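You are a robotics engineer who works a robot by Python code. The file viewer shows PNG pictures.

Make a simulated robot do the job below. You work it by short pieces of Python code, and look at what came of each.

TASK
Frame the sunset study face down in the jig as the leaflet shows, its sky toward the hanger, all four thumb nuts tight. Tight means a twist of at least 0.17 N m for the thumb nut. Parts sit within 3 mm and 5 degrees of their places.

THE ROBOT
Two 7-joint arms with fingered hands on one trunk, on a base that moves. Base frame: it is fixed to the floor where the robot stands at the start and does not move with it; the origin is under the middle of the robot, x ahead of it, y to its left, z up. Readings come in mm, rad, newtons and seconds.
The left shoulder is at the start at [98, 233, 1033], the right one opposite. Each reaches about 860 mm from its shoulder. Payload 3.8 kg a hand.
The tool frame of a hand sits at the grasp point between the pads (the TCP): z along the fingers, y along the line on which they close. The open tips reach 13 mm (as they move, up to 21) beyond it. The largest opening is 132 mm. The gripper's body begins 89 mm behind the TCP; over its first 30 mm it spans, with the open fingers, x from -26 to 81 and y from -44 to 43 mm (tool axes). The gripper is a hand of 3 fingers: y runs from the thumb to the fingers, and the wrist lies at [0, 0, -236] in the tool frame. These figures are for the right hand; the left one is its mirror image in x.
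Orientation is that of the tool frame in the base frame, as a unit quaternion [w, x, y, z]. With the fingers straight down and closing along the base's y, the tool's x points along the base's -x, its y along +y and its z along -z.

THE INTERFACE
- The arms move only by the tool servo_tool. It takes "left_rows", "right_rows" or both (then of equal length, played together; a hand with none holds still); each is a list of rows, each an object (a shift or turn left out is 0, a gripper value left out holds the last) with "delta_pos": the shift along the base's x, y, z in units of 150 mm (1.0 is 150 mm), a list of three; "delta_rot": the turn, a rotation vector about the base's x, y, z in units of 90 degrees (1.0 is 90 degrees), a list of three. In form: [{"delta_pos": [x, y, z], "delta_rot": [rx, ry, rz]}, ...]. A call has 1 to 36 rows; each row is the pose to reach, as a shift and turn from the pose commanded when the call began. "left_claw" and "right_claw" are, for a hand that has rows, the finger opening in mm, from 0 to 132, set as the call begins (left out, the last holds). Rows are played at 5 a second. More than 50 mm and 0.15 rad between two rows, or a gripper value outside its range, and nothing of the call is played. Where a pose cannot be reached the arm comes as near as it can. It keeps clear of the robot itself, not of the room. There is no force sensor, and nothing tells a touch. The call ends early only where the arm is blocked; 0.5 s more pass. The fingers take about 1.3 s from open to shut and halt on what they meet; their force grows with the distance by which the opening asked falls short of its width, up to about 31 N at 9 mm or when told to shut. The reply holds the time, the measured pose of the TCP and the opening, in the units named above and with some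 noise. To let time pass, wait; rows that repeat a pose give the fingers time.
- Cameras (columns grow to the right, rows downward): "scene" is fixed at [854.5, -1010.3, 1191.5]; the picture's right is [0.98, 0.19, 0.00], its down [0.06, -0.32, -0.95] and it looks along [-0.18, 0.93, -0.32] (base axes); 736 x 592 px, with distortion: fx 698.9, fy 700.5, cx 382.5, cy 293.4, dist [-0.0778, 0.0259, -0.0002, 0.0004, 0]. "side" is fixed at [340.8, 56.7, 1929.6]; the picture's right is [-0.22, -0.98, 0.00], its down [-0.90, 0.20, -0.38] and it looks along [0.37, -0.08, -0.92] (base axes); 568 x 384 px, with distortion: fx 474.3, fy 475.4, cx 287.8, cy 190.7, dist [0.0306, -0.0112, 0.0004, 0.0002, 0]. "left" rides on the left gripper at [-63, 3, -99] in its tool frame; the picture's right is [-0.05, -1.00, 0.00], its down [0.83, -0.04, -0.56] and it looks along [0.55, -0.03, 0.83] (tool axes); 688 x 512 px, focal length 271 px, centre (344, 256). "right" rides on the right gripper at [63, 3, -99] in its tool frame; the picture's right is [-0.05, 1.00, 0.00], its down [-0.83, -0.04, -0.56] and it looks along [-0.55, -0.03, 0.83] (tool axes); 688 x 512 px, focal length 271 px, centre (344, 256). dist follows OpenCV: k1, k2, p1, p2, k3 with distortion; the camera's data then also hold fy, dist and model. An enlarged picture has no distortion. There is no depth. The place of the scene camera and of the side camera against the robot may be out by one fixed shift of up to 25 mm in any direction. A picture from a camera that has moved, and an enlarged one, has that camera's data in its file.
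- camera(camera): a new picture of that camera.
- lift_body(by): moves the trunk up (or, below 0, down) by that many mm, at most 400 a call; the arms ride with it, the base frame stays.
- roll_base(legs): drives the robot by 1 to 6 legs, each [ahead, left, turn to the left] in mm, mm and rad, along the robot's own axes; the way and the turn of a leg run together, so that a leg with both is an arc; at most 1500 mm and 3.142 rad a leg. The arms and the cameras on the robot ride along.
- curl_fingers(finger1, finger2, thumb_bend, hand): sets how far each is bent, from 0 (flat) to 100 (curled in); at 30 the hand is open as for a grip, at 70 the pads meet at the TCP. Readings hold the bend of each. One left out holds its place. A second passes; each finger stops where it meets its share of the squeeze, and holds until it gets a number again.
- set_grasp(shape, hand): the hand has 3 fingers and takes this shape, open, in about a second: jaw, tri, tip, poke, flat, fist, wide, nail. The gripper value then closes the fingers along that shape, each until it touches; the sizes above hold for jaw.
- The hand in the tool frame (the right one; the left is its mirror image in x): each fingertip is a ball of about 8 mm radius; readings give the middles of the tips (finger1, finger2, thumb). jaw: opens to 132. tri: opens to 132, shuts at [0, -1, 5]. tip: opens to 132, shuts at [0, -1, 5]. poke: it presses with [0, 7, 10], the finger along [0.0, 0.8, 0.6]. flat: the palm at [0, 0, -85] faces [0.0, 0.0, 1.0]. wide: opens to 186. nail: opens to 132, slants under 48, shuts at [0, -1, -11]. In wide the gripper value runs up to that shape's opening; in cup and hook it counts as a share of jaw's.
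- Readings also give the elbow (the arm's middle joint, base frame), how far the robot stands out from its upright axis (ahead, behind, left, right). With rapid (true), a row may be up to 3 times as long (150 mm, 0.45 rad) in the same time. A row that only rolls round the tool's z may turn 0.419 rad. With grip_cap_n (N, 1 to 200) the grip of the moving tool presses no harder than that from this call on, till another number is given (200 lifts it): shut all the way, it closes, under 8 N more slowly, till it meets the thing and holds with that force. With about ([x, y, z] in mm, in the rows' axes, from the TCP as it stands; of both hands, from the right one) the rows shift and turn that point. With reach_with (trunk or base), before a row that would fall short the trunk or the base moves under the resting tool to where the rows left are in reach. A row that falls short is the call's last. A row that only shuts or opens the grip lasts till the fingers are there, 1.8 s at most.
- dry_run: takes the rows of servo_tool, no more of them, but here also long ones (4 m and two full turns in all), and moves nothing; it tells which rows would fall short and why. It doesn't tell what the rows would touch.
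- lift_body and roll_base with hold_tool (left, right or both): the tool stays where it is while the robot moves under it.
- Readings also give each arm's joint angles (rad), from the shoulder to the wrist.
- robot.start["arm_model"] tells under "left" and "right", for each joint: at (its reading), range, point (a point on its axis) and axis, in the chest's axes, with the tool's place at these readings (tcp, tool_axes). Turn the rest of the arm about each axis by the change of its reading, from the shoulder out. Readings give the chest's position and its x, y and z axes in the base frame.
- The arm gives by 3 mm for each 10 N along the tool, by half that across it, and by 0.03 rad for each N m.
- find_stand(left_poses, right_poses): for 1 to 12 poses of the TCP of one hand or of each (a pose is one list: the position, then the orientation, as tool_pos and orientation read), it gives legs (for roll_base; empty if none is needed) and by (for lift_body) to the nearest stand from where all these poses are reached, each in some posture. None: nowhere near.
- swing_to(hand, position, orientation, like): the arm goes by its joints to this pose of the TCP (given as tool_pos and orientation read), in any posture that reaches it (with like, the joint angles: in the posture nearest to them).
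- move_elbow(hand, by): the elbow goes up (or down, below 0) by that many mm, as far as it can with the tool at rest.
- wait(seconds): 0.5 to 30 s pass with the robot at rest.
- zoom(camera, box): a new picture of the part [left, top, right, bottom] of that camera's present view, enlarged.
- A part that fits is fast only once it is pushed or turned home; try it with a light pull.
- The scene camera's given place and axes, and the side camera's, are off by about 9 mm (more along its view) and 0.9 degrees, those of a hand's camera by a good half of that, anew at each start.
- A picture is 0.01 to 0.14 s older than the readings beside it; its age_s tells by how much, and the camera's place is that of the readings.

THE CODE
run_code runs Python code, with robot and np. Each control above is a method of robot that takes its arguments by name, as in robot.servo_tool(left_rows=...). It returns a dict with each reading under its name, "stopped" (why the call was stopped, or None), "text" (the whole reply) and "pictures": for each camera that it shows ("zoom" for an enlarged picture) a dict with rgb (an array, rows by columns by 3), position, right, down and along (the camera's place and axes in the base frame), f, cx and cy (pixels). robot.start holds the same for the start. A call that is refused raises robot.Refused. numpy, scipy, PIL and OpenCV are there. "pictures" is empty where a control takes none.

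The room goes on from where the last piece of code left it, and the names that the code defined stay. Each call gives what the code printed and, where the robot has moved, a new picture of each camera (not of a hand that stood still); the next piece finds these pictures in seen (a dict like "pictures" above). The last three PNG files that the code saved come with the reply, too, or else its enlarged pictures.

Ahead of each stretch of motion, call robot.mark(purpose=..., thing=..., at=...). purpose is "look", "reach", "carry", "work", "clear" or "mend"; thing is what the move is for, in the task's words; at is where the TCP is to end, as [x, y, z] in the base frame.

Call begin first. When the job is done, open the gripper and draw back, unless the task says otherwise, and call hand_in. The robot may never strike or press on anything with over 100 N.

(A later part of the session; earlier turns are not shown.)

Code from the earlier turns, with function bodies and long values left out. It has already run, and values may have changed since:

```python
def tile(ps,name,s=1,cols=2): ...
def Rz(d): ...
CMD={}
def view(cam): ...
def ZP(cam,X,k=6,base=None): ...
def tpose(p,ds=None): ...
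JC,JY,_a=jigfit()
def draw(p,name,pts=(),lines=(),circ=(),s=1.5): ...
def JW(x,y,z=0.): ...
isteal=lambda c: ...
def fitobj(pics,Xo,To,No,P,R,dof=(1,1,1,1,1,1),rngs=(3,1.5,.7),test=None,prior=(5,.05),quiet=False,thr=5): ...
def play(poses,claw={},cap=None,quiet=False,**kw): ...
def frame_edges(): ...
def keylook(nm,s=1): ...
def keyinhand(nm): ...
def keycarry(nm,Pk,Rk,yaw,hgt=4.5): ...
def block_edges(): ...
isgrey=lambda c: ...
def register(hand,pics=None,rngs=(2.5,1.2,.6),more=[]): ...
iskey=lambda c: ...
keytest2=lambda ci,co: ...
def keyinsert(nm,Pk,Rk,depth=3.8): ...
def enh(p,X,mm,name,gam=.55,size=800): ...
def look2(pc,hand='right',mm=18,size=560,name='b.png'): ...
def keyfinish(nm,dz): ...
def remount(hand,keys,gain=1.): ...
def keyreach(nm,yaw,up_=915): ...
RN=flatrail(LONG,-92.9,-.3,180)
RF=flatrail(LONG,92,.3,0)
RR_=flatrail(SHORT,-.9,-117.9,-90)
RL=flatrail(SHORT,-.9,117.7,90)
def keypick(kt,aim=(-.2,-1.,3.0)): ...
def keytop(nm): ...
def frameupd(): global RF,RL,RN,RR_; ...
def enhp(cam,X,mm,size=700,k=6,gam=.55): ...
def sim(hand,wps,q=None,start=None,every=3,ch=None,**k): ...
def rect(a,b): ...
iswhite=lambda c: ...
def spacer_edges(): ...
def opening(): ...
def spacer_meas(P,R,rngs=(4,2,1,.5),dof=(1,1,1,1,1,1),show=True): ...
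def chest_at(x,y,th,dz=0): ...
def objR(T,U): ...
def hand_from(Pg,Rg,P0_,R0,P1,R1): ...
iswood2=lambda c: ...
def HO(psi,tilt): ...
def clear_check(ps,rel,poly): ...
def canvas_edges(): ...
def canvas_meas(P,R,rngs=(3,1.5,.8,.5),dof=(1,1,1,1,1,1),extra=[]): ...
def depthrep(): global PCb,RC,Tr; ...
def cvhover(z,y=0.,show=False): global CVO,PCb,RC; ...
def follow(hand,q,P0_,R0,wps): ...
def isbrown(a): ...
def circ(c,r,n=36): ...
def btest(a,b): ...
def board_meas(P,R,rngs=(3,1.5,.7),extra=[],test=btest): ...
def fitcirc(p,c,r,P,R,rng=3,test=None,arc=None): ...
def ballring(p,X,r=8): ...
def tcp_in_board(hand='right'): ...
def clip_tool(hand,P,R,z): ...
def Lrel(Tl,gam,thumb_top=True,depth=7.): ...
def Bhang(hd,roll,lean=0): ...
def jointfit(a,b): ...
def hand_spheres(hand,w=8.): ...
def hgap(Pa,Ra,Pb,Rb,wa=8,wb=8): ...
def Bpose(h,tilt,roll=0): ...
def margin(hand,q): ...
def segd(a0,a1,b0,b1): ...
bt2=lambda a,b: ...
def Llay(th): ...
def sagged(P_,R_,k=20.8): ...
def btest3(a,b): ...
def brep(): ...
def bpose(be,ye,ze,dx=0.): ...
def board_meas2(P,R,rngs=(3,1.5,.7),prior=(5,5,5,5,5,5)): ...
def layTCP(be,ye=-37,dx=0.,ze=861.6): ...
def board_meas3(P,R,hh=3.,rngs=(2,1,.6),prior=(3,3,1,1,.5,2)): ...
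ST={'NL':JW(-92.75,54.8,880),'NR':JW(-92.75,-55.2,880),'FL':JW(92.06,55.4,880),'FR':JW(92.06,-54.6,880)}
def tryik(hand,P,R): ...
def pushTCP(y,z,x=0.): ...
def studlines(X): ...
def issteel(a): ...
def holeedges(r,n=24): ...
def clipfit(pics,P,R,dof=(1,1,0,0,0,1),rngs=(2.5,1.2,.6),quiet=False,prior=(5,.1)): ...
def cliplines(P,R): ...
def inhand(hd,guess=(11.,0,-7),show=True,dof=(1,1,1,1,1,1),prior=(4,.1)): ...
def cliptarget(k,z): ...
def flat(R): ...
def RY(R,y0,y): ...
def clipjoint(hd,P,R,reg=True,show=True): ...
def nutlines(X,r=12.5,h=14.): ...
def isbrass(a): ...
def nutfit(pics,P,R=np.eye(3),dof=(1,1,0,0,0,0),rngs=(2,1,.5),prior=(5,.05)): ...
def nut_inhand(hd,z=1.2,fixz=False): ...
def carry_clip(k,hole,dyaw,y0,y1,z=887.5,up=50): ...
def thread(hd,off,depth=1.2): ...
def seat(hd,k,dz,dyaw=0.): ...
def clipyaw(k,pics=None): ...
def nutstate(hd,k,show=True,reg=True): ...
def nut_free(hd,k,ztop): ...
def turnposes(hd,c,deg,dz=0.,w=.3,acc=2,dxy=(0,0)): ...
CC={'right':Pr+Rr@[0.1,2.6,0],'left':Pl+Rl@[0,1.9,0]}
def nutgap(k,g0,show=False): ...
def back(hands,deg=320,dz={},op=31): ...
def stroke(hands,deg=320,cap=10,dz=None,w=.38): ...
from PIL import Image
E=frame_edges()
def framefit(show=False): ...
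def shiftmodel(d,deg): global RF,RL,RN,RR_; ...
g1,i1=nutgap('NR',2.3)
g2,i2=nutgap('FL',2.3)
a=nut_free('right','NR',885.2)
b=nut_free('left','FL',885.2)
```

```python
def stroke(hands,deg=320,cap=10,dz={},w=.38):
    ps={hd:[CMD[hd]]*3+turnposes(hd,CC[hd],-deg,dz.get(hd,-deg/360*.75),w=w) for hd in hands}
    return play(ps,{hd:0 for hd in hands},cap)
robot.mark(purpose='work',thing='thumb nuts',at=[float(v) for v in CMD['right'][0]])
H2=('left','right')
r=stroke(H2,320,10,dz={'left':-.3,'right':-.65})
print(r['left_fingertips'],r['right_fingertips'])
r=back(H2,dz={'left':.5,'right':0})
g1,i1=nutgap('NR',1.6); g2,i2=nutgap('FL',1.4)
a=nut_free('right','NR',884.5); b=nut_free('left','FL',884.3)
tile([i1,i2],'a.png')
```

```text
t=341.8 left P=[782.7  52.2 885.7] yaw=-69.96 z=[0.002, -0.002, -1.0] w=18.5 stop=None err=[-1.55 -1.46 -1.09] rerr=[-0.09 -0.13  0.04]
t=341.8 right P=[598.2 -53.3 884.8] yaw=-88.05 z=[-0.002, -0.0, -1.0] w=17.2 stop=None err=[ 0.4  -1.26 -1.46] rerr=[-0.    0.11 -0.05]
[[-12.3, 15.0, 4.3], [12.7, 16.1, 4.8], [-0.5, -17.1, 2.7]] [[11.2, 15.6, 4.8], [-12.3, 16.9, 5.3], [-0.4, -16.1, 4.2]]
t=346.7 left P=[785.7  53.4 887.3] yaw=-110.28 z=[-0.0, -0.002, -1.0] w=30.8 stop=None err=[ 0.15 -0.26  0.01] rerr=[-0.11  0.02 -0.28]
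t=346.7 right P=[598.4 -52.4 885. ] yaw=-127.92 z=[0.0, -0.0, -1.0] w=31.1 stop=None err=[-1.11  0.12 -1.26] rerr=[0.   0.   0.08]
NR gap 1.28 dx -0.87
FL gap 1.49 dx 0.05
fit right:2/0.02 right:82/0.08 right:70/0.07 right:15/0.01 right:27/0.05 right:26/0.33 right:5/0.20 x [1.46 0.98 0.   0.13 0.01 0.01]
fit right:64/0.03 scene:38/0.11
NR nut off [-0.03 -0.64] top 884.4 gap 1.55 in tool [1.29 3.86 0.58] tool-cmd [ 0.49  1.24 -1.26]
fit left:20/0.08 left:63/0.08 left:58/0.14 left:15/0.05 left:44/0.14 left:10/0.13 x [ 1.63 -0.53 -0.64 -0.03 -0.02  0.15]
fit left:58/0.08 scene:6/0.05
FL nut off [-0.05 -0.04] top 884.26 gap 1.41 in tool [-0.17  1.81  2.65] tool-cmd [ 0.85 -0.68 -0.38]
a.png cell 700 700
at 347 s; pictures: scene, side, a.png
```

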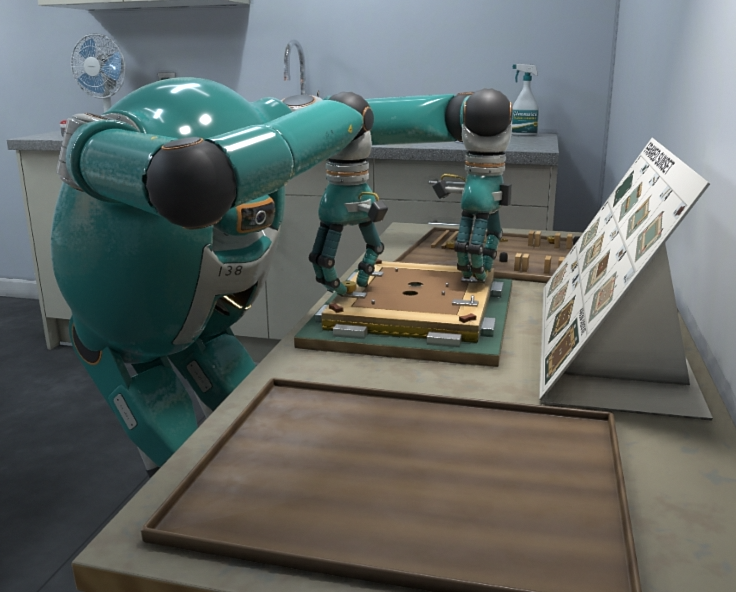

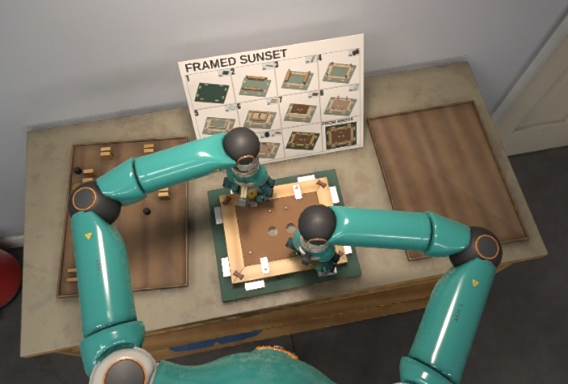

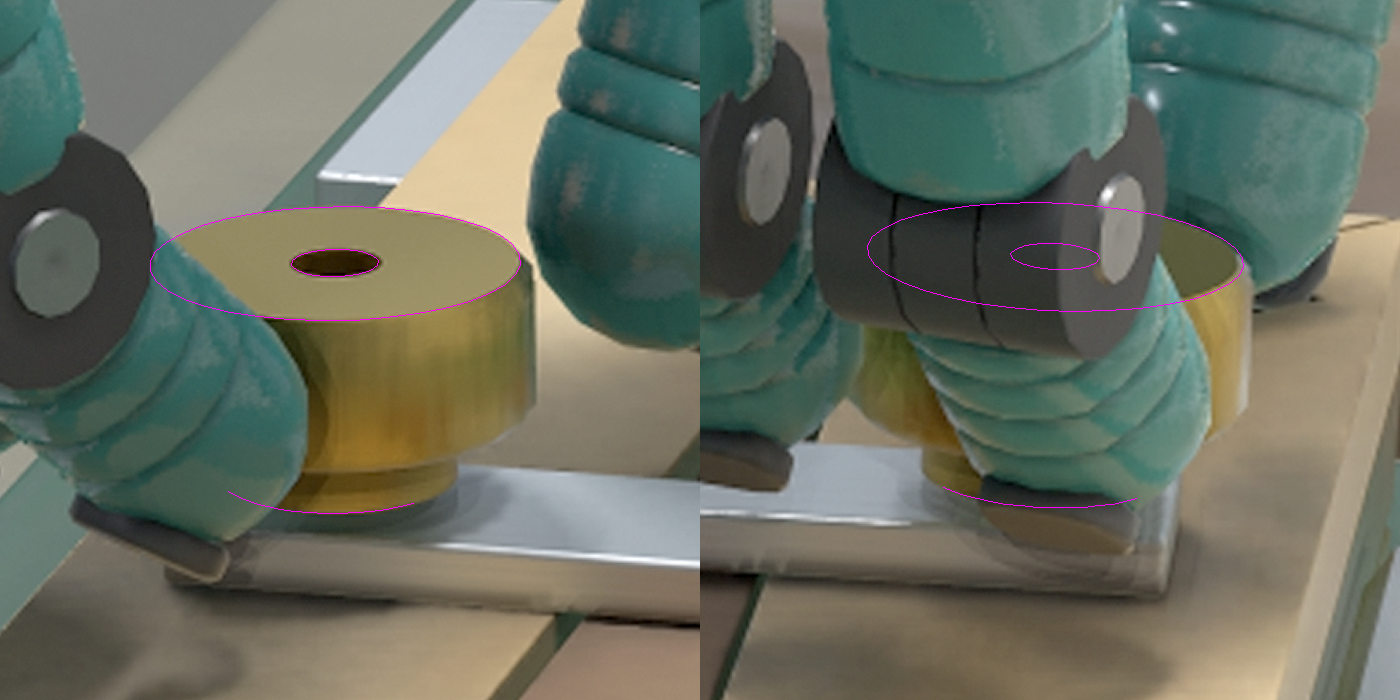

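```python
r=stroke(H2,320,10,dz={'left':-.6,'right':-.2})
print(r['left_fingertips'],r['right_fingertips'])
r=back(H2,dz={'left':0,'right':.3})
o=framefit(); shiftmodel(o[2][0][:2],np.degrees(np.arctan2(o[2][1][1,0],o[2][1][0,0])))
g1,i1=nutgap('NR',.75); g2,i2=nutgap('FL',.7)
a=nut_free('right','NR',883.6); b=nut_free('left','FL',883.6)
tile([i1,i2],'a.png')
```

```text
t=352.3 left P=[783.7  53.6 885.8] yaw=-69.96 z=[-0.0, 0.002, -1.0] w=16.5 stop=None err=[-0.55 -0.06 -0.89] rerr=[0.11 0.02 0.04]
t=352.3 right P=[597.3 -50.7 885.4] yaw=-87.94 z=[-0.004, 0.004, -1.0] w=18.0 stop=None err=[-0.5   1.34 -0.66] rerr=[0.23 0.23 0.06]
[[-11.6, 15.9, 4.3], [12.0, 16.2, 5.3], [0.6, -16.4, 4.4]] [[12.4, 17.8, 5.1], [-11.9, 15.7, 5.3], [0.2, -15.9, 3.4]]
t=357.8 left P=[784.2  52.7 886.3] yaw=-110.28 z=[-0.002, 0.0, -1.0] w=30.4 stop=None err=[-1.35 -0.96 -0.39] rerr=[ 0.02  0.11 -0.28]
t=357.8 right P=[599.2 -52.8 885.4] yaw=-127.92 z=[0.001, -0.003, -1.0] w=31.5 stop=None err=[-0.31 -0.28 -0.96] rerr=[-0.15 -0.07  0.08]
fit side:79/0.11 side:181/0.10 side:125/0.27 side:110/0.26
[0.17 0.49] 0.09645126387535605
fit scene:224/0.06 scene:233/0.04
[0.27 0.4 ] 0.02556713674299747
fit side:79/0.12 side:181/0.11 side:126/0.26 side:110/0.23 scene:226/0.07 scene:233/0.07
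[0.18 0.48] 0.09093626029028055
NR gap 0.74 dx -1.08
FL gap 0.34 dx -0.07
fit right:2/0.10 right:81/0.12 right:72/0.07 right:13/0.03 right:25/0.16 right:28/0.10 right:5/0.11 x [ 2.    1.46  0.61 -0.01 -0.01  0.48]
fit right:64/0.02 scene:32/0.13
NR nut off [-0.07  0.12] top 883.7 gap 0.85 in tool [-1.11  3.05  2.34] tool-cmd [ 2.09  0.23 -0.32]
fit left:19/0.06 left:70/0.04 left:58/0.24 left:16/0.03 left:24/0.19 left:6/0.06 x [ 1.08  0.09 -0.79  0.25  0.37  0.62]
fit left:61/0.06 scene:5/0.11
FL nut off [ 0.09 -0.43] top 883.27 gap 0.42 in tool [0.62 1.31 2.53] tool-cmd [ 0.18 -0.65 -0.88]
a.png cell 700 700
at 358 s; pictures: scene, side, a.png
```

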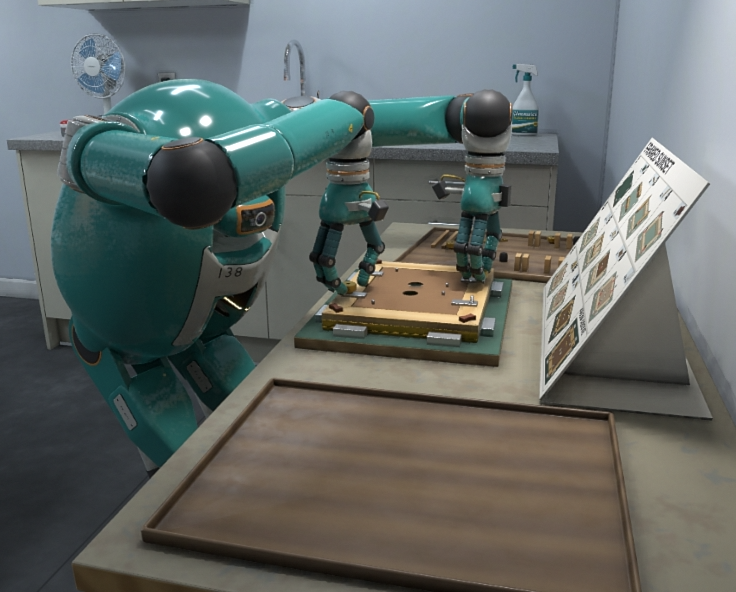

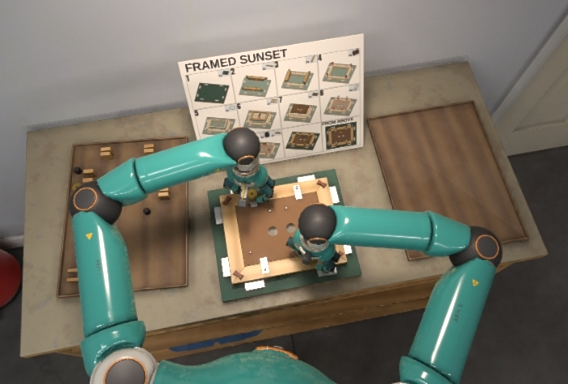

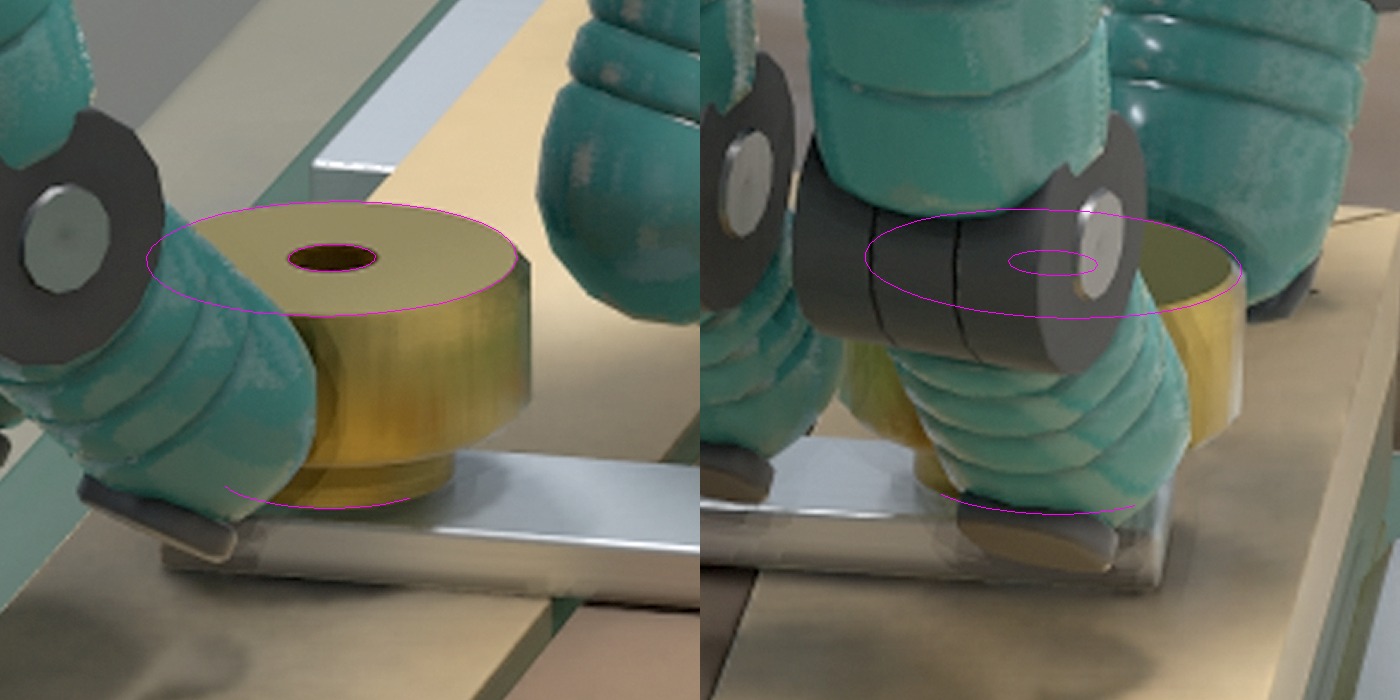

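```python
r=stroke(H2,230,10,dz={'left':-.3,'right':-.3})
print(r['left_fingertips'],r['right_fingertips']); print(r['text'])
def nutviews():
    ims=[]
    for hd,k in (('right',KK['right']),('left',KK['left'])):
        if k is None: continue
        X=ST[k]+[0,0,0]; ph=ZP(hd,X-[0,0,3],3); P0,R0=cliptarget(k,868.85)
        ims.append(draw(ph,None,lines=cliplines(P0,R0),s=1)); ps_=enhp('scene',X-[0,0,3],32,650,12,.8); ims.append(draw(ps_,None,lines=cliplines(P0,R0),s=1))
    return ims
KK={'right':'NR','left':'FL'}
tile(nutviews(),'a.png')
```

```text
t=361.9 left P=[782.2  49.9 884.2] yaw=19.70 z=[0.001, -0.006, -1.0] w=16.0 stop=None err=[-0.92 -1.33 -2.19] rerr=[-0.32 -0.06 -0.3 ]
t=361.9 right P=[595.  -54.4 884.7] yaw=1.94 z=[0.004, 0.004, -1.0] w=17.0 stop=None err=[-0.39  0.42 -1.36] rerr=[ 0.25 -0.24 -0.06]
[[-12.2, 16.0, 5.0], [12.4, 15.7, 5.6], [0.3, -17.2, 4.1]] [[12.0, 15.4, 4.6], [-12.1, 17.5, 4.8], [0.6, -16.9, 4.0]]
t: 361.9
left_tool_pos: [782.2, 49.9, 884.2]
left_orientation: [0.002, 0.576, 0.818, -0.002]
left_grip_width: 16.0
left_shape: tri
left_bend: [66.0, 65.0, 65.0]
left_fingertips: [[-12.2, 16.0, 5.0], [12.4, 15.7, 5.6], [0.3, -17.2, 4.1]]
left_joint angles: [1.908, 0.923, -1.129, 1.669, -1.534, 1.695, -1.281]
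left_elbow: [735.2, 342.8, 1082.0]
right_tool_pos: [595.0, -54.4, 884.7]
right_orientation: [0.0, 0.695, 0.719, 0.003]
right_grip_width: 17.0
right_shape: tri
right_bend: [66.0, 65.0, 65.0]
right_fingertips: [[12.0, 15.4, 4.6], [-12.1, 17.5, 4.8], [0.6, -16.9, 4.0]]
right_joint angles: [2.011, 0.937, -1.222, 2.147, 1.714, -1.59, 1.286]
right_elbow: [492.5, -337.4, 1108.7]
left joints allow a turn about the tool's z of: [1.571, -4.189]
right joints allow a turn about the tool's z of: [1.745, -4.189]
trunk travel left (down, up): [-367.0, 114.0]
robot x, y, heading: [248.3, 129.9, -0.341]
stands out: [595.0, 280.0, 430.0, 418.0]
chest position: [290.9, 116.9, 1064.5]
chest axes: [[0.834, -0.2986, -0.4639], [0.3371, 0.9415, 0.0], [0.4368, -0.1564, 0.8859]]
a.png cell 688 650
at 362 s; pictures: scene, right, left, side, a.png
```

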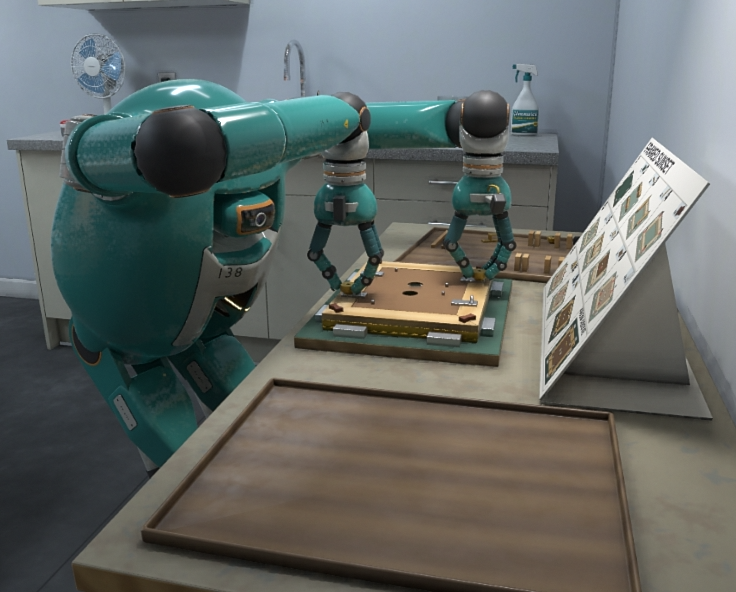

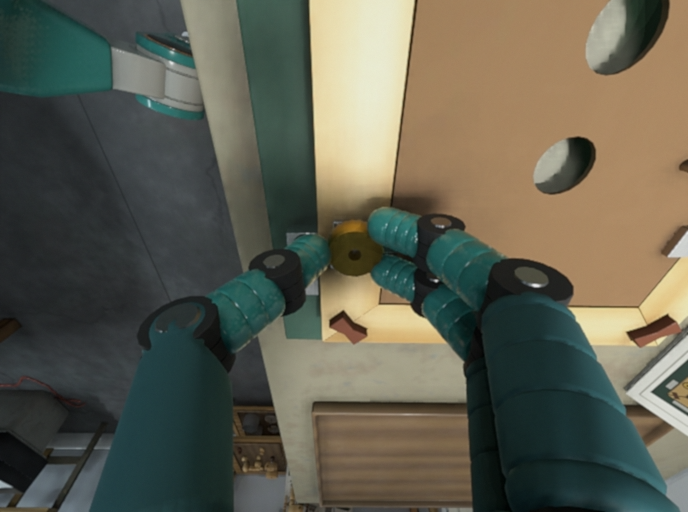

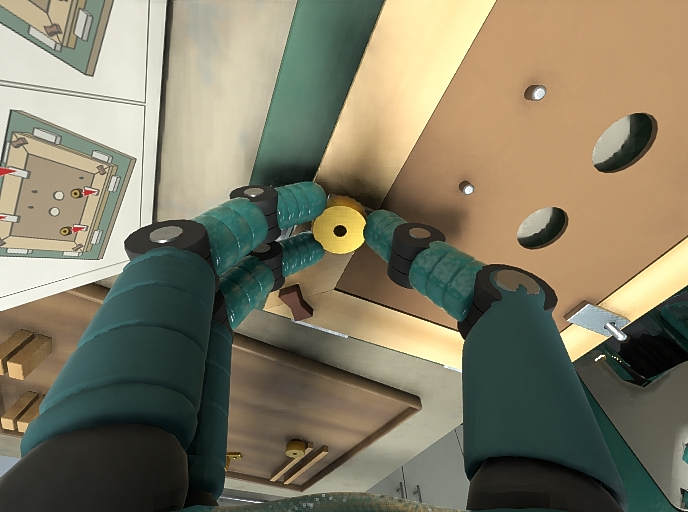

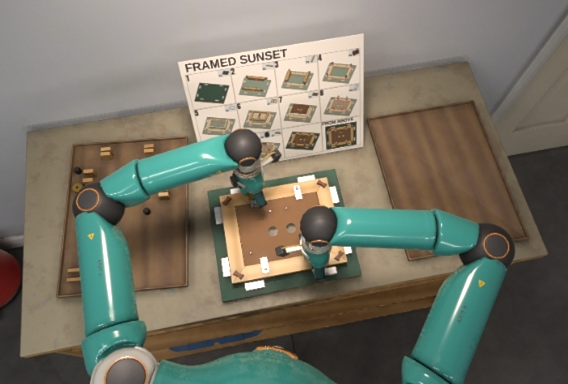

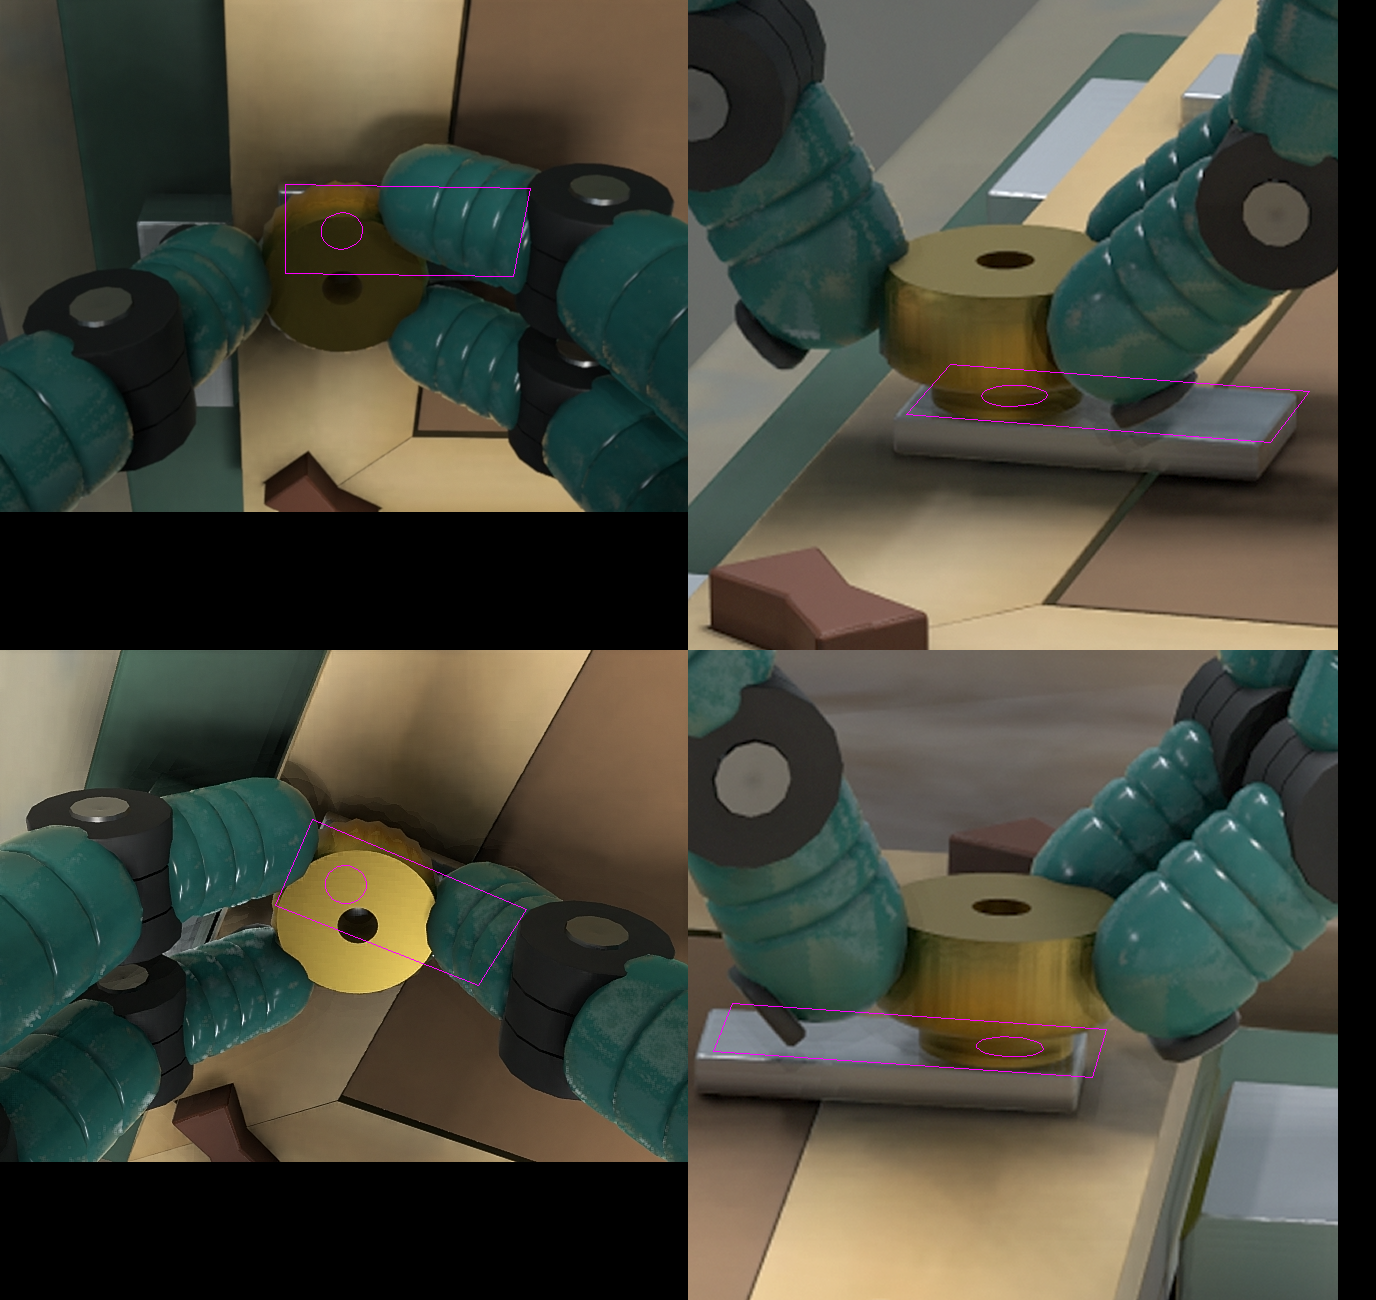

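```python
def nutpic(hd,k=6):
    p0=view(hd); Pq,Rq=tpose(p0); X=Pq+Rq@[0,2,4]; return ZP(hd,X,k,p0)
def br(p,g=.6): return Image.fromarray((255*(p['rgb']/255.)**g).astype(np.uint8))
def turn(hands,deg,cap=None,dz={},w=.3):
    ps={hd:turnposes(hd,CC[hd],-deg,dz.get(hd,0.),w=w,acc=1.5) for hd in hands}
    return play(ps,{hd:0 for hd in hands} if cap else {},cap)
A={hd:nutpic(hd) for hd in H2}
r=turn(H2,90,dz={'left':.3,'right':0})
print(r['left_fingertips'],r['right_fingertips'],r['left_joint angles'],r['right_joint angles'])
B={hd:nutpic(hd) for hd in H2}
tile([br(A['left']),br(B['left']),br(A['right']),br(B['right'])],'b.png')
tile(nutviews(),'a.png')
```

```text
t=363.6 left P=[783.6  53.9 884.4] yaw=-70.08 z=[0.0, -0.002, -1.0] w=15.9 stop=None err=[-0.65  0.24 -2.29] rerr=[-0.11 -0.02 -0.08]
t=363.6 right P=[597.6 -52.2 884.4] yaw=-88.05 z=[-0.002, 0.002, -1.0] w=16.9 stop=None err=[-0.2  -0.16 -1.66] rerr=[ 0.11  0.12 -0.05]
[[-12.2, 16.0, 5.0], [12.4, 15.7, 5.6], [0.3, -17.2, 4.1]] [[12.0, 15.4, 4.6], [-12.1, 17.5, 4.8], [0.6, -16.9, 4.0]] [1.868, 0.916, -1.112, 1.663, -1.555, 1.702, -2.859] [2.047, 0.934, -1.304, 2.131, 1.721, -1.529, 2.843]
Traceback (most recent call last):
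  File "code201", line 11, in <module>
    tile([br(A['left']),br(B['left']),br(A['right']),br(B['right'])],'b.png')
    ~~~~^^^^^^^^^^^^^^^^^^^^^^^^^^^^^^^^^^^^^^^^^^^^^^^^^^^^^^^^^^^^^^^^^^^^^
  File "code6", line 30, in tile
    ims=[Image.fromarray(p['rgb'] if isinstance(p,dict) else p) for p in ps]
         ~~~~~~~~~~~~~~~^^^^^^^^^^^^^^^^^^^^^^^^^^^^^^^^^^^^^^^
TypeError: a bytes-like object is required, not 'Image'
at 364 s; pictures: scene, right, left, side, 2224_zoom.png, 2227_zoom.png, 2229_zoom.png
```

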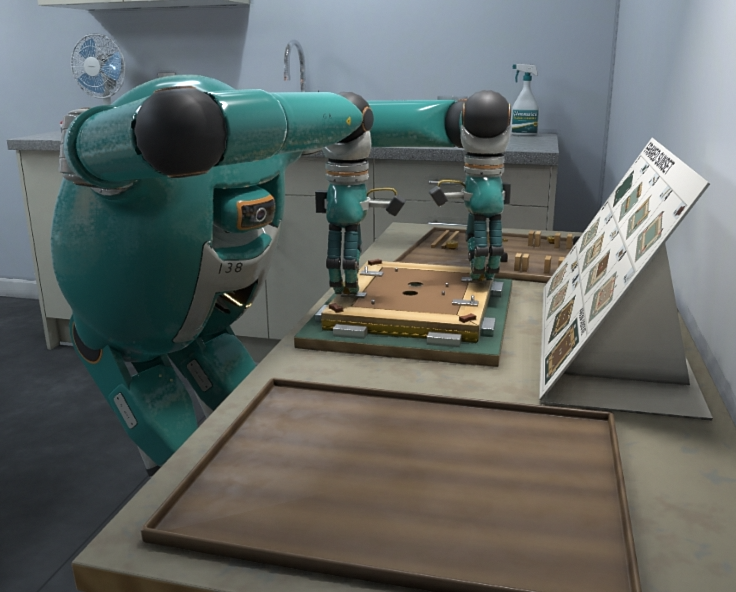

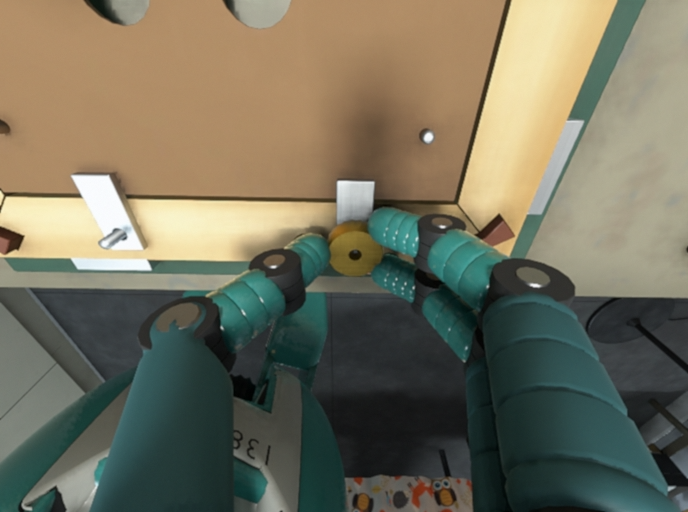

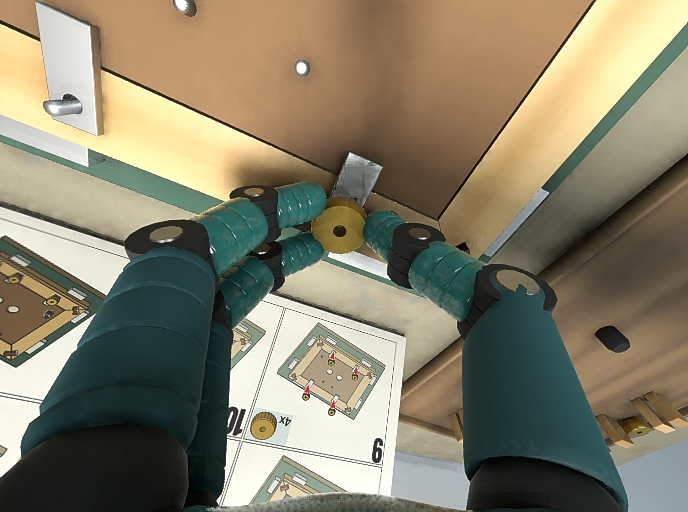

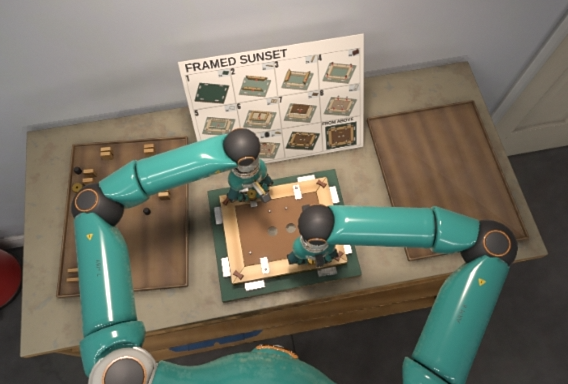

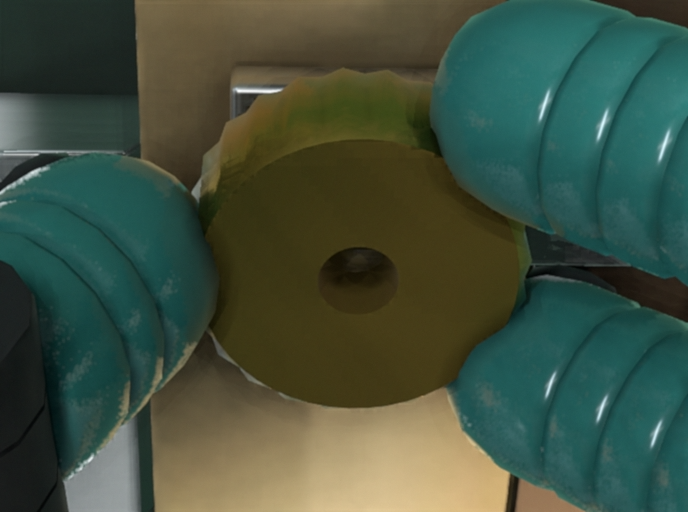

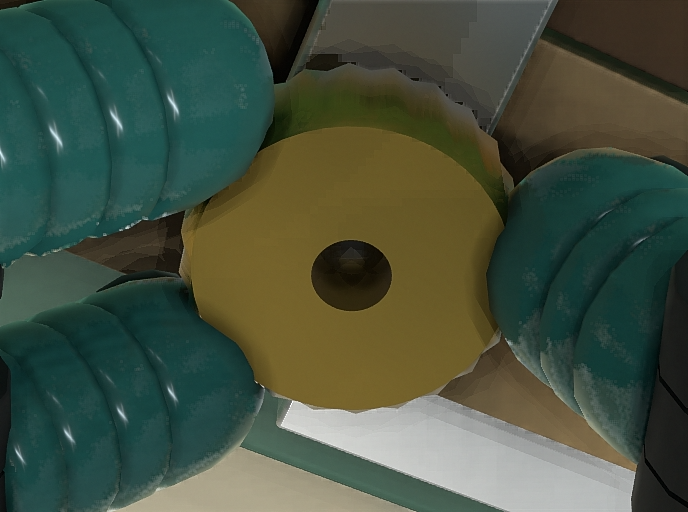

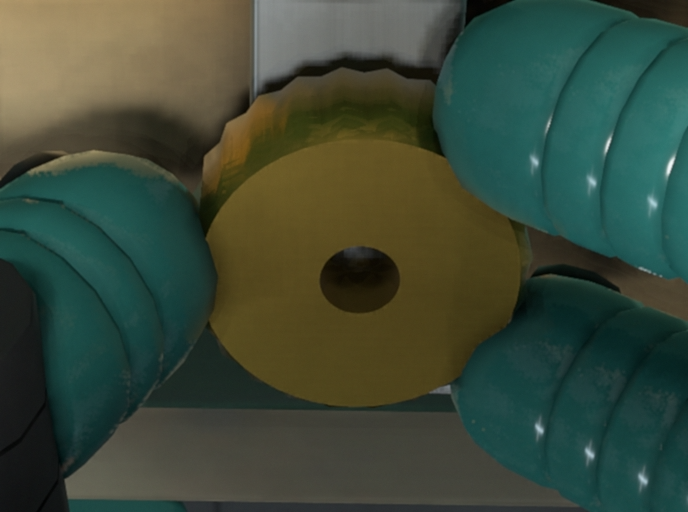

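```python
def br(p,g=.6): return (255*(p['rgb']/255.)**g).astype(np.uint8)
tile([br(A['left']),br(B['left']),br(A['right']),br(B['right'])],'b.png')
tile(nutviews(),'a.png')
```

```text
b.png cell 688 512
a.png cell 688 650
at 364 s; pictures: b.png, a.png
```

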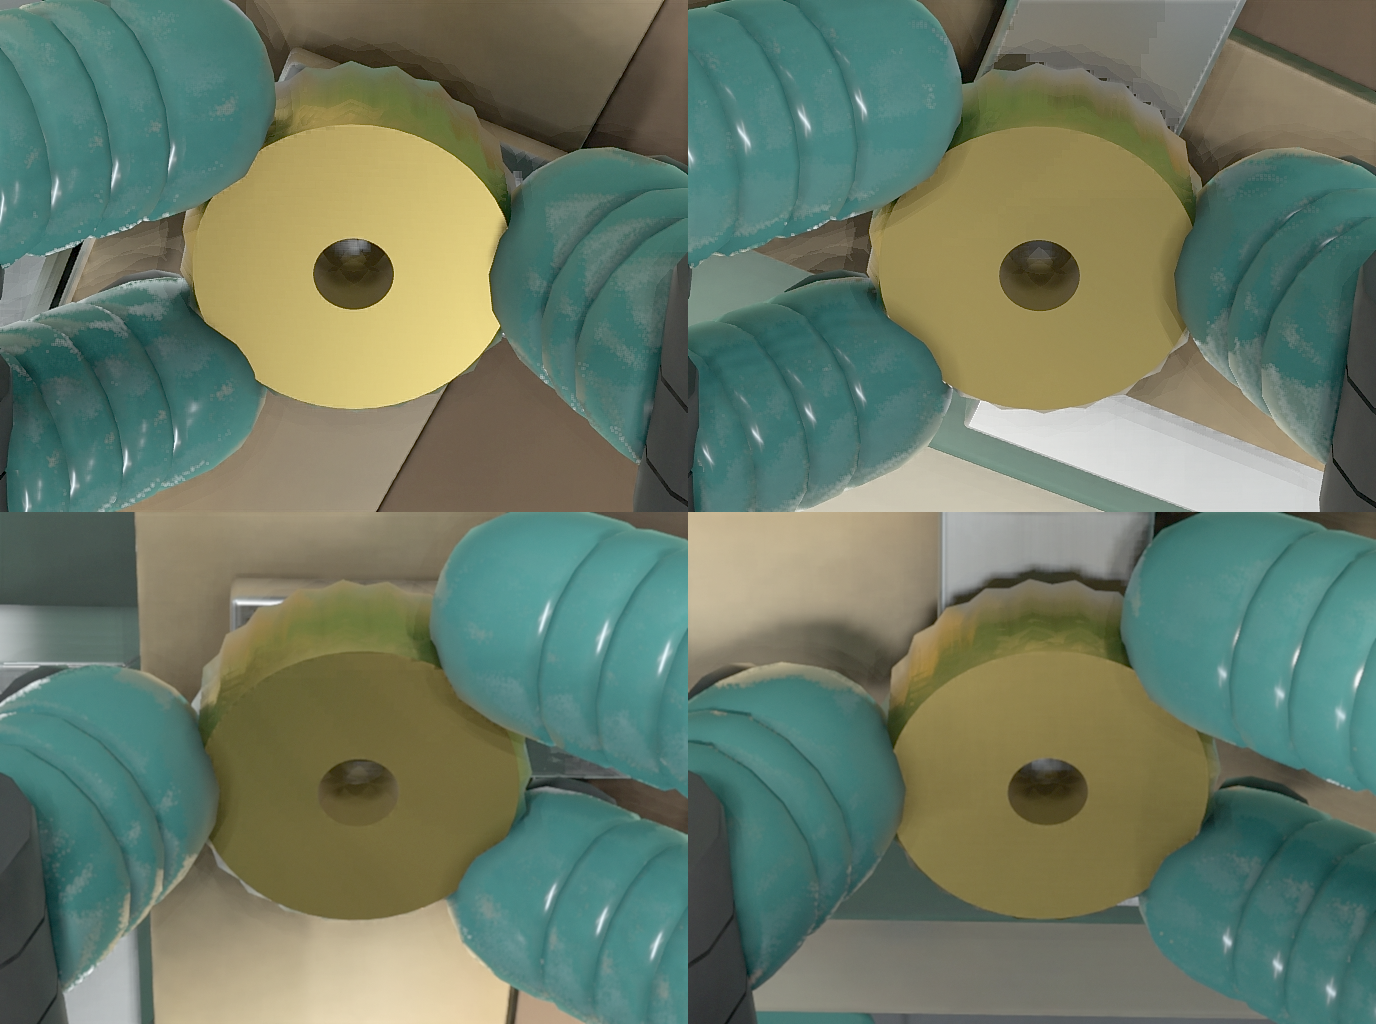

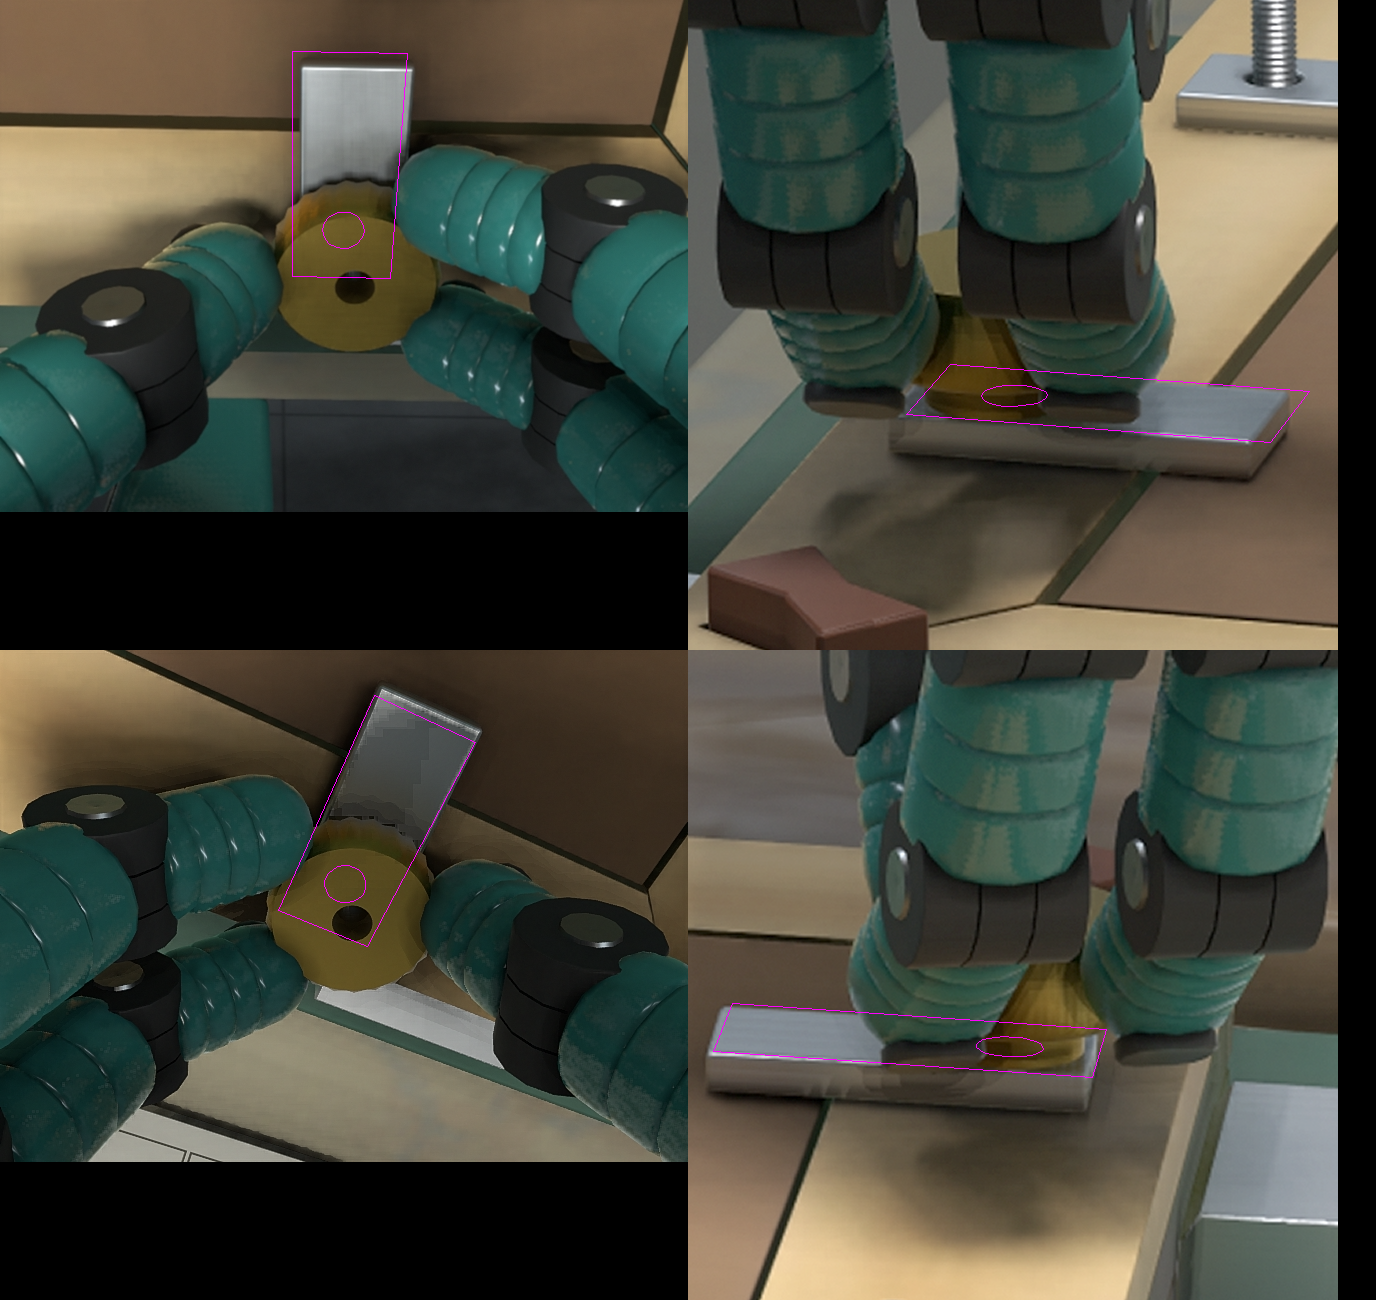

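```python
r=back(H2,260,dz={'left':.3,'right':.2})
o=framefit(); shiftmodel(o[2][0][:2],np.degrees(np.arctan2(o[2][1][1,0],o[2][1][0,0])))
g1,i1=nutgap('NR',.1); g2,i2=nutgap('FL',.1)
a=nut_free('right','NR',883.); b=nut_free('left','FL',883.)
tile([i1,i2],'a.png')
```

```text
t=367.8 left P=[784.9  51.  885.6] yaw=-169.93 z=[0.0, -0.0, -1.0] w=29.8 stop=None err=[-1.87 -1.21 -1.39] rerr=[0.   0.   0.07]
t=367.8 right P=[599.1 -55.  885.3] yaw=172.13 z=[0.0, 0.0, -1.0] w=30.8 stop=None err=[-1.48 -0.1  -0.96] rerr=[0.   0.   0.13]
fit side:110/0.21 side:181/0.06 side:128/0.81 side:117/0.30
[0.09 0.36] 0.11773347088704667
fit scene:187/0.08 scene:251/0.06
[0.72 0.22] 0.1939129485936994
fit side:110/0.26 side:181/0.08 side:128/0.75 side:117/0.30 scene:203/0.06 scene:254/0.10
[0.14 0.35] 0.13750271569016045
NR gap -0.15 dx -1.65
FL gap -0.17 dx -0.29
fit right:132/0.11 right:37/0.11 right:135/0.06 right:132/0.10 right:16/0.12 right:5/0.07 right:34/0.61 right:5/0.03 x [ 2.83  0.96 -0.74  0.13  0.09  0.45]
fit right:45/0.06 scene:31/0.19
NR nut off [-0.01 -0.55] top 883.08 gap 0.23 in tool [0.28 2.92 1.81] tool-cmd [ 1.55  0.21 -1.37]
fit left:46/0.04 left:52/0.11 left:181/0.06 left:10/0.02 left:33/0.03 left:23/0.11 left:22/0.42 left:1/0.92 left:11/0.07 x [ 0.86  0.45  0.37 -0.2  -0.77  0.26]
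fit left:29/0.12 scene:50/0.04
FL nut off [-0.26  0.13] top 882.67 gap -0.18 in tool [-0.52  0.36  3.22] tool-cmd [-0.83  0.06 -1.1 ]
a.png cell 700 700
at 368 s; pictures: scene, right, left, side, a.png
```

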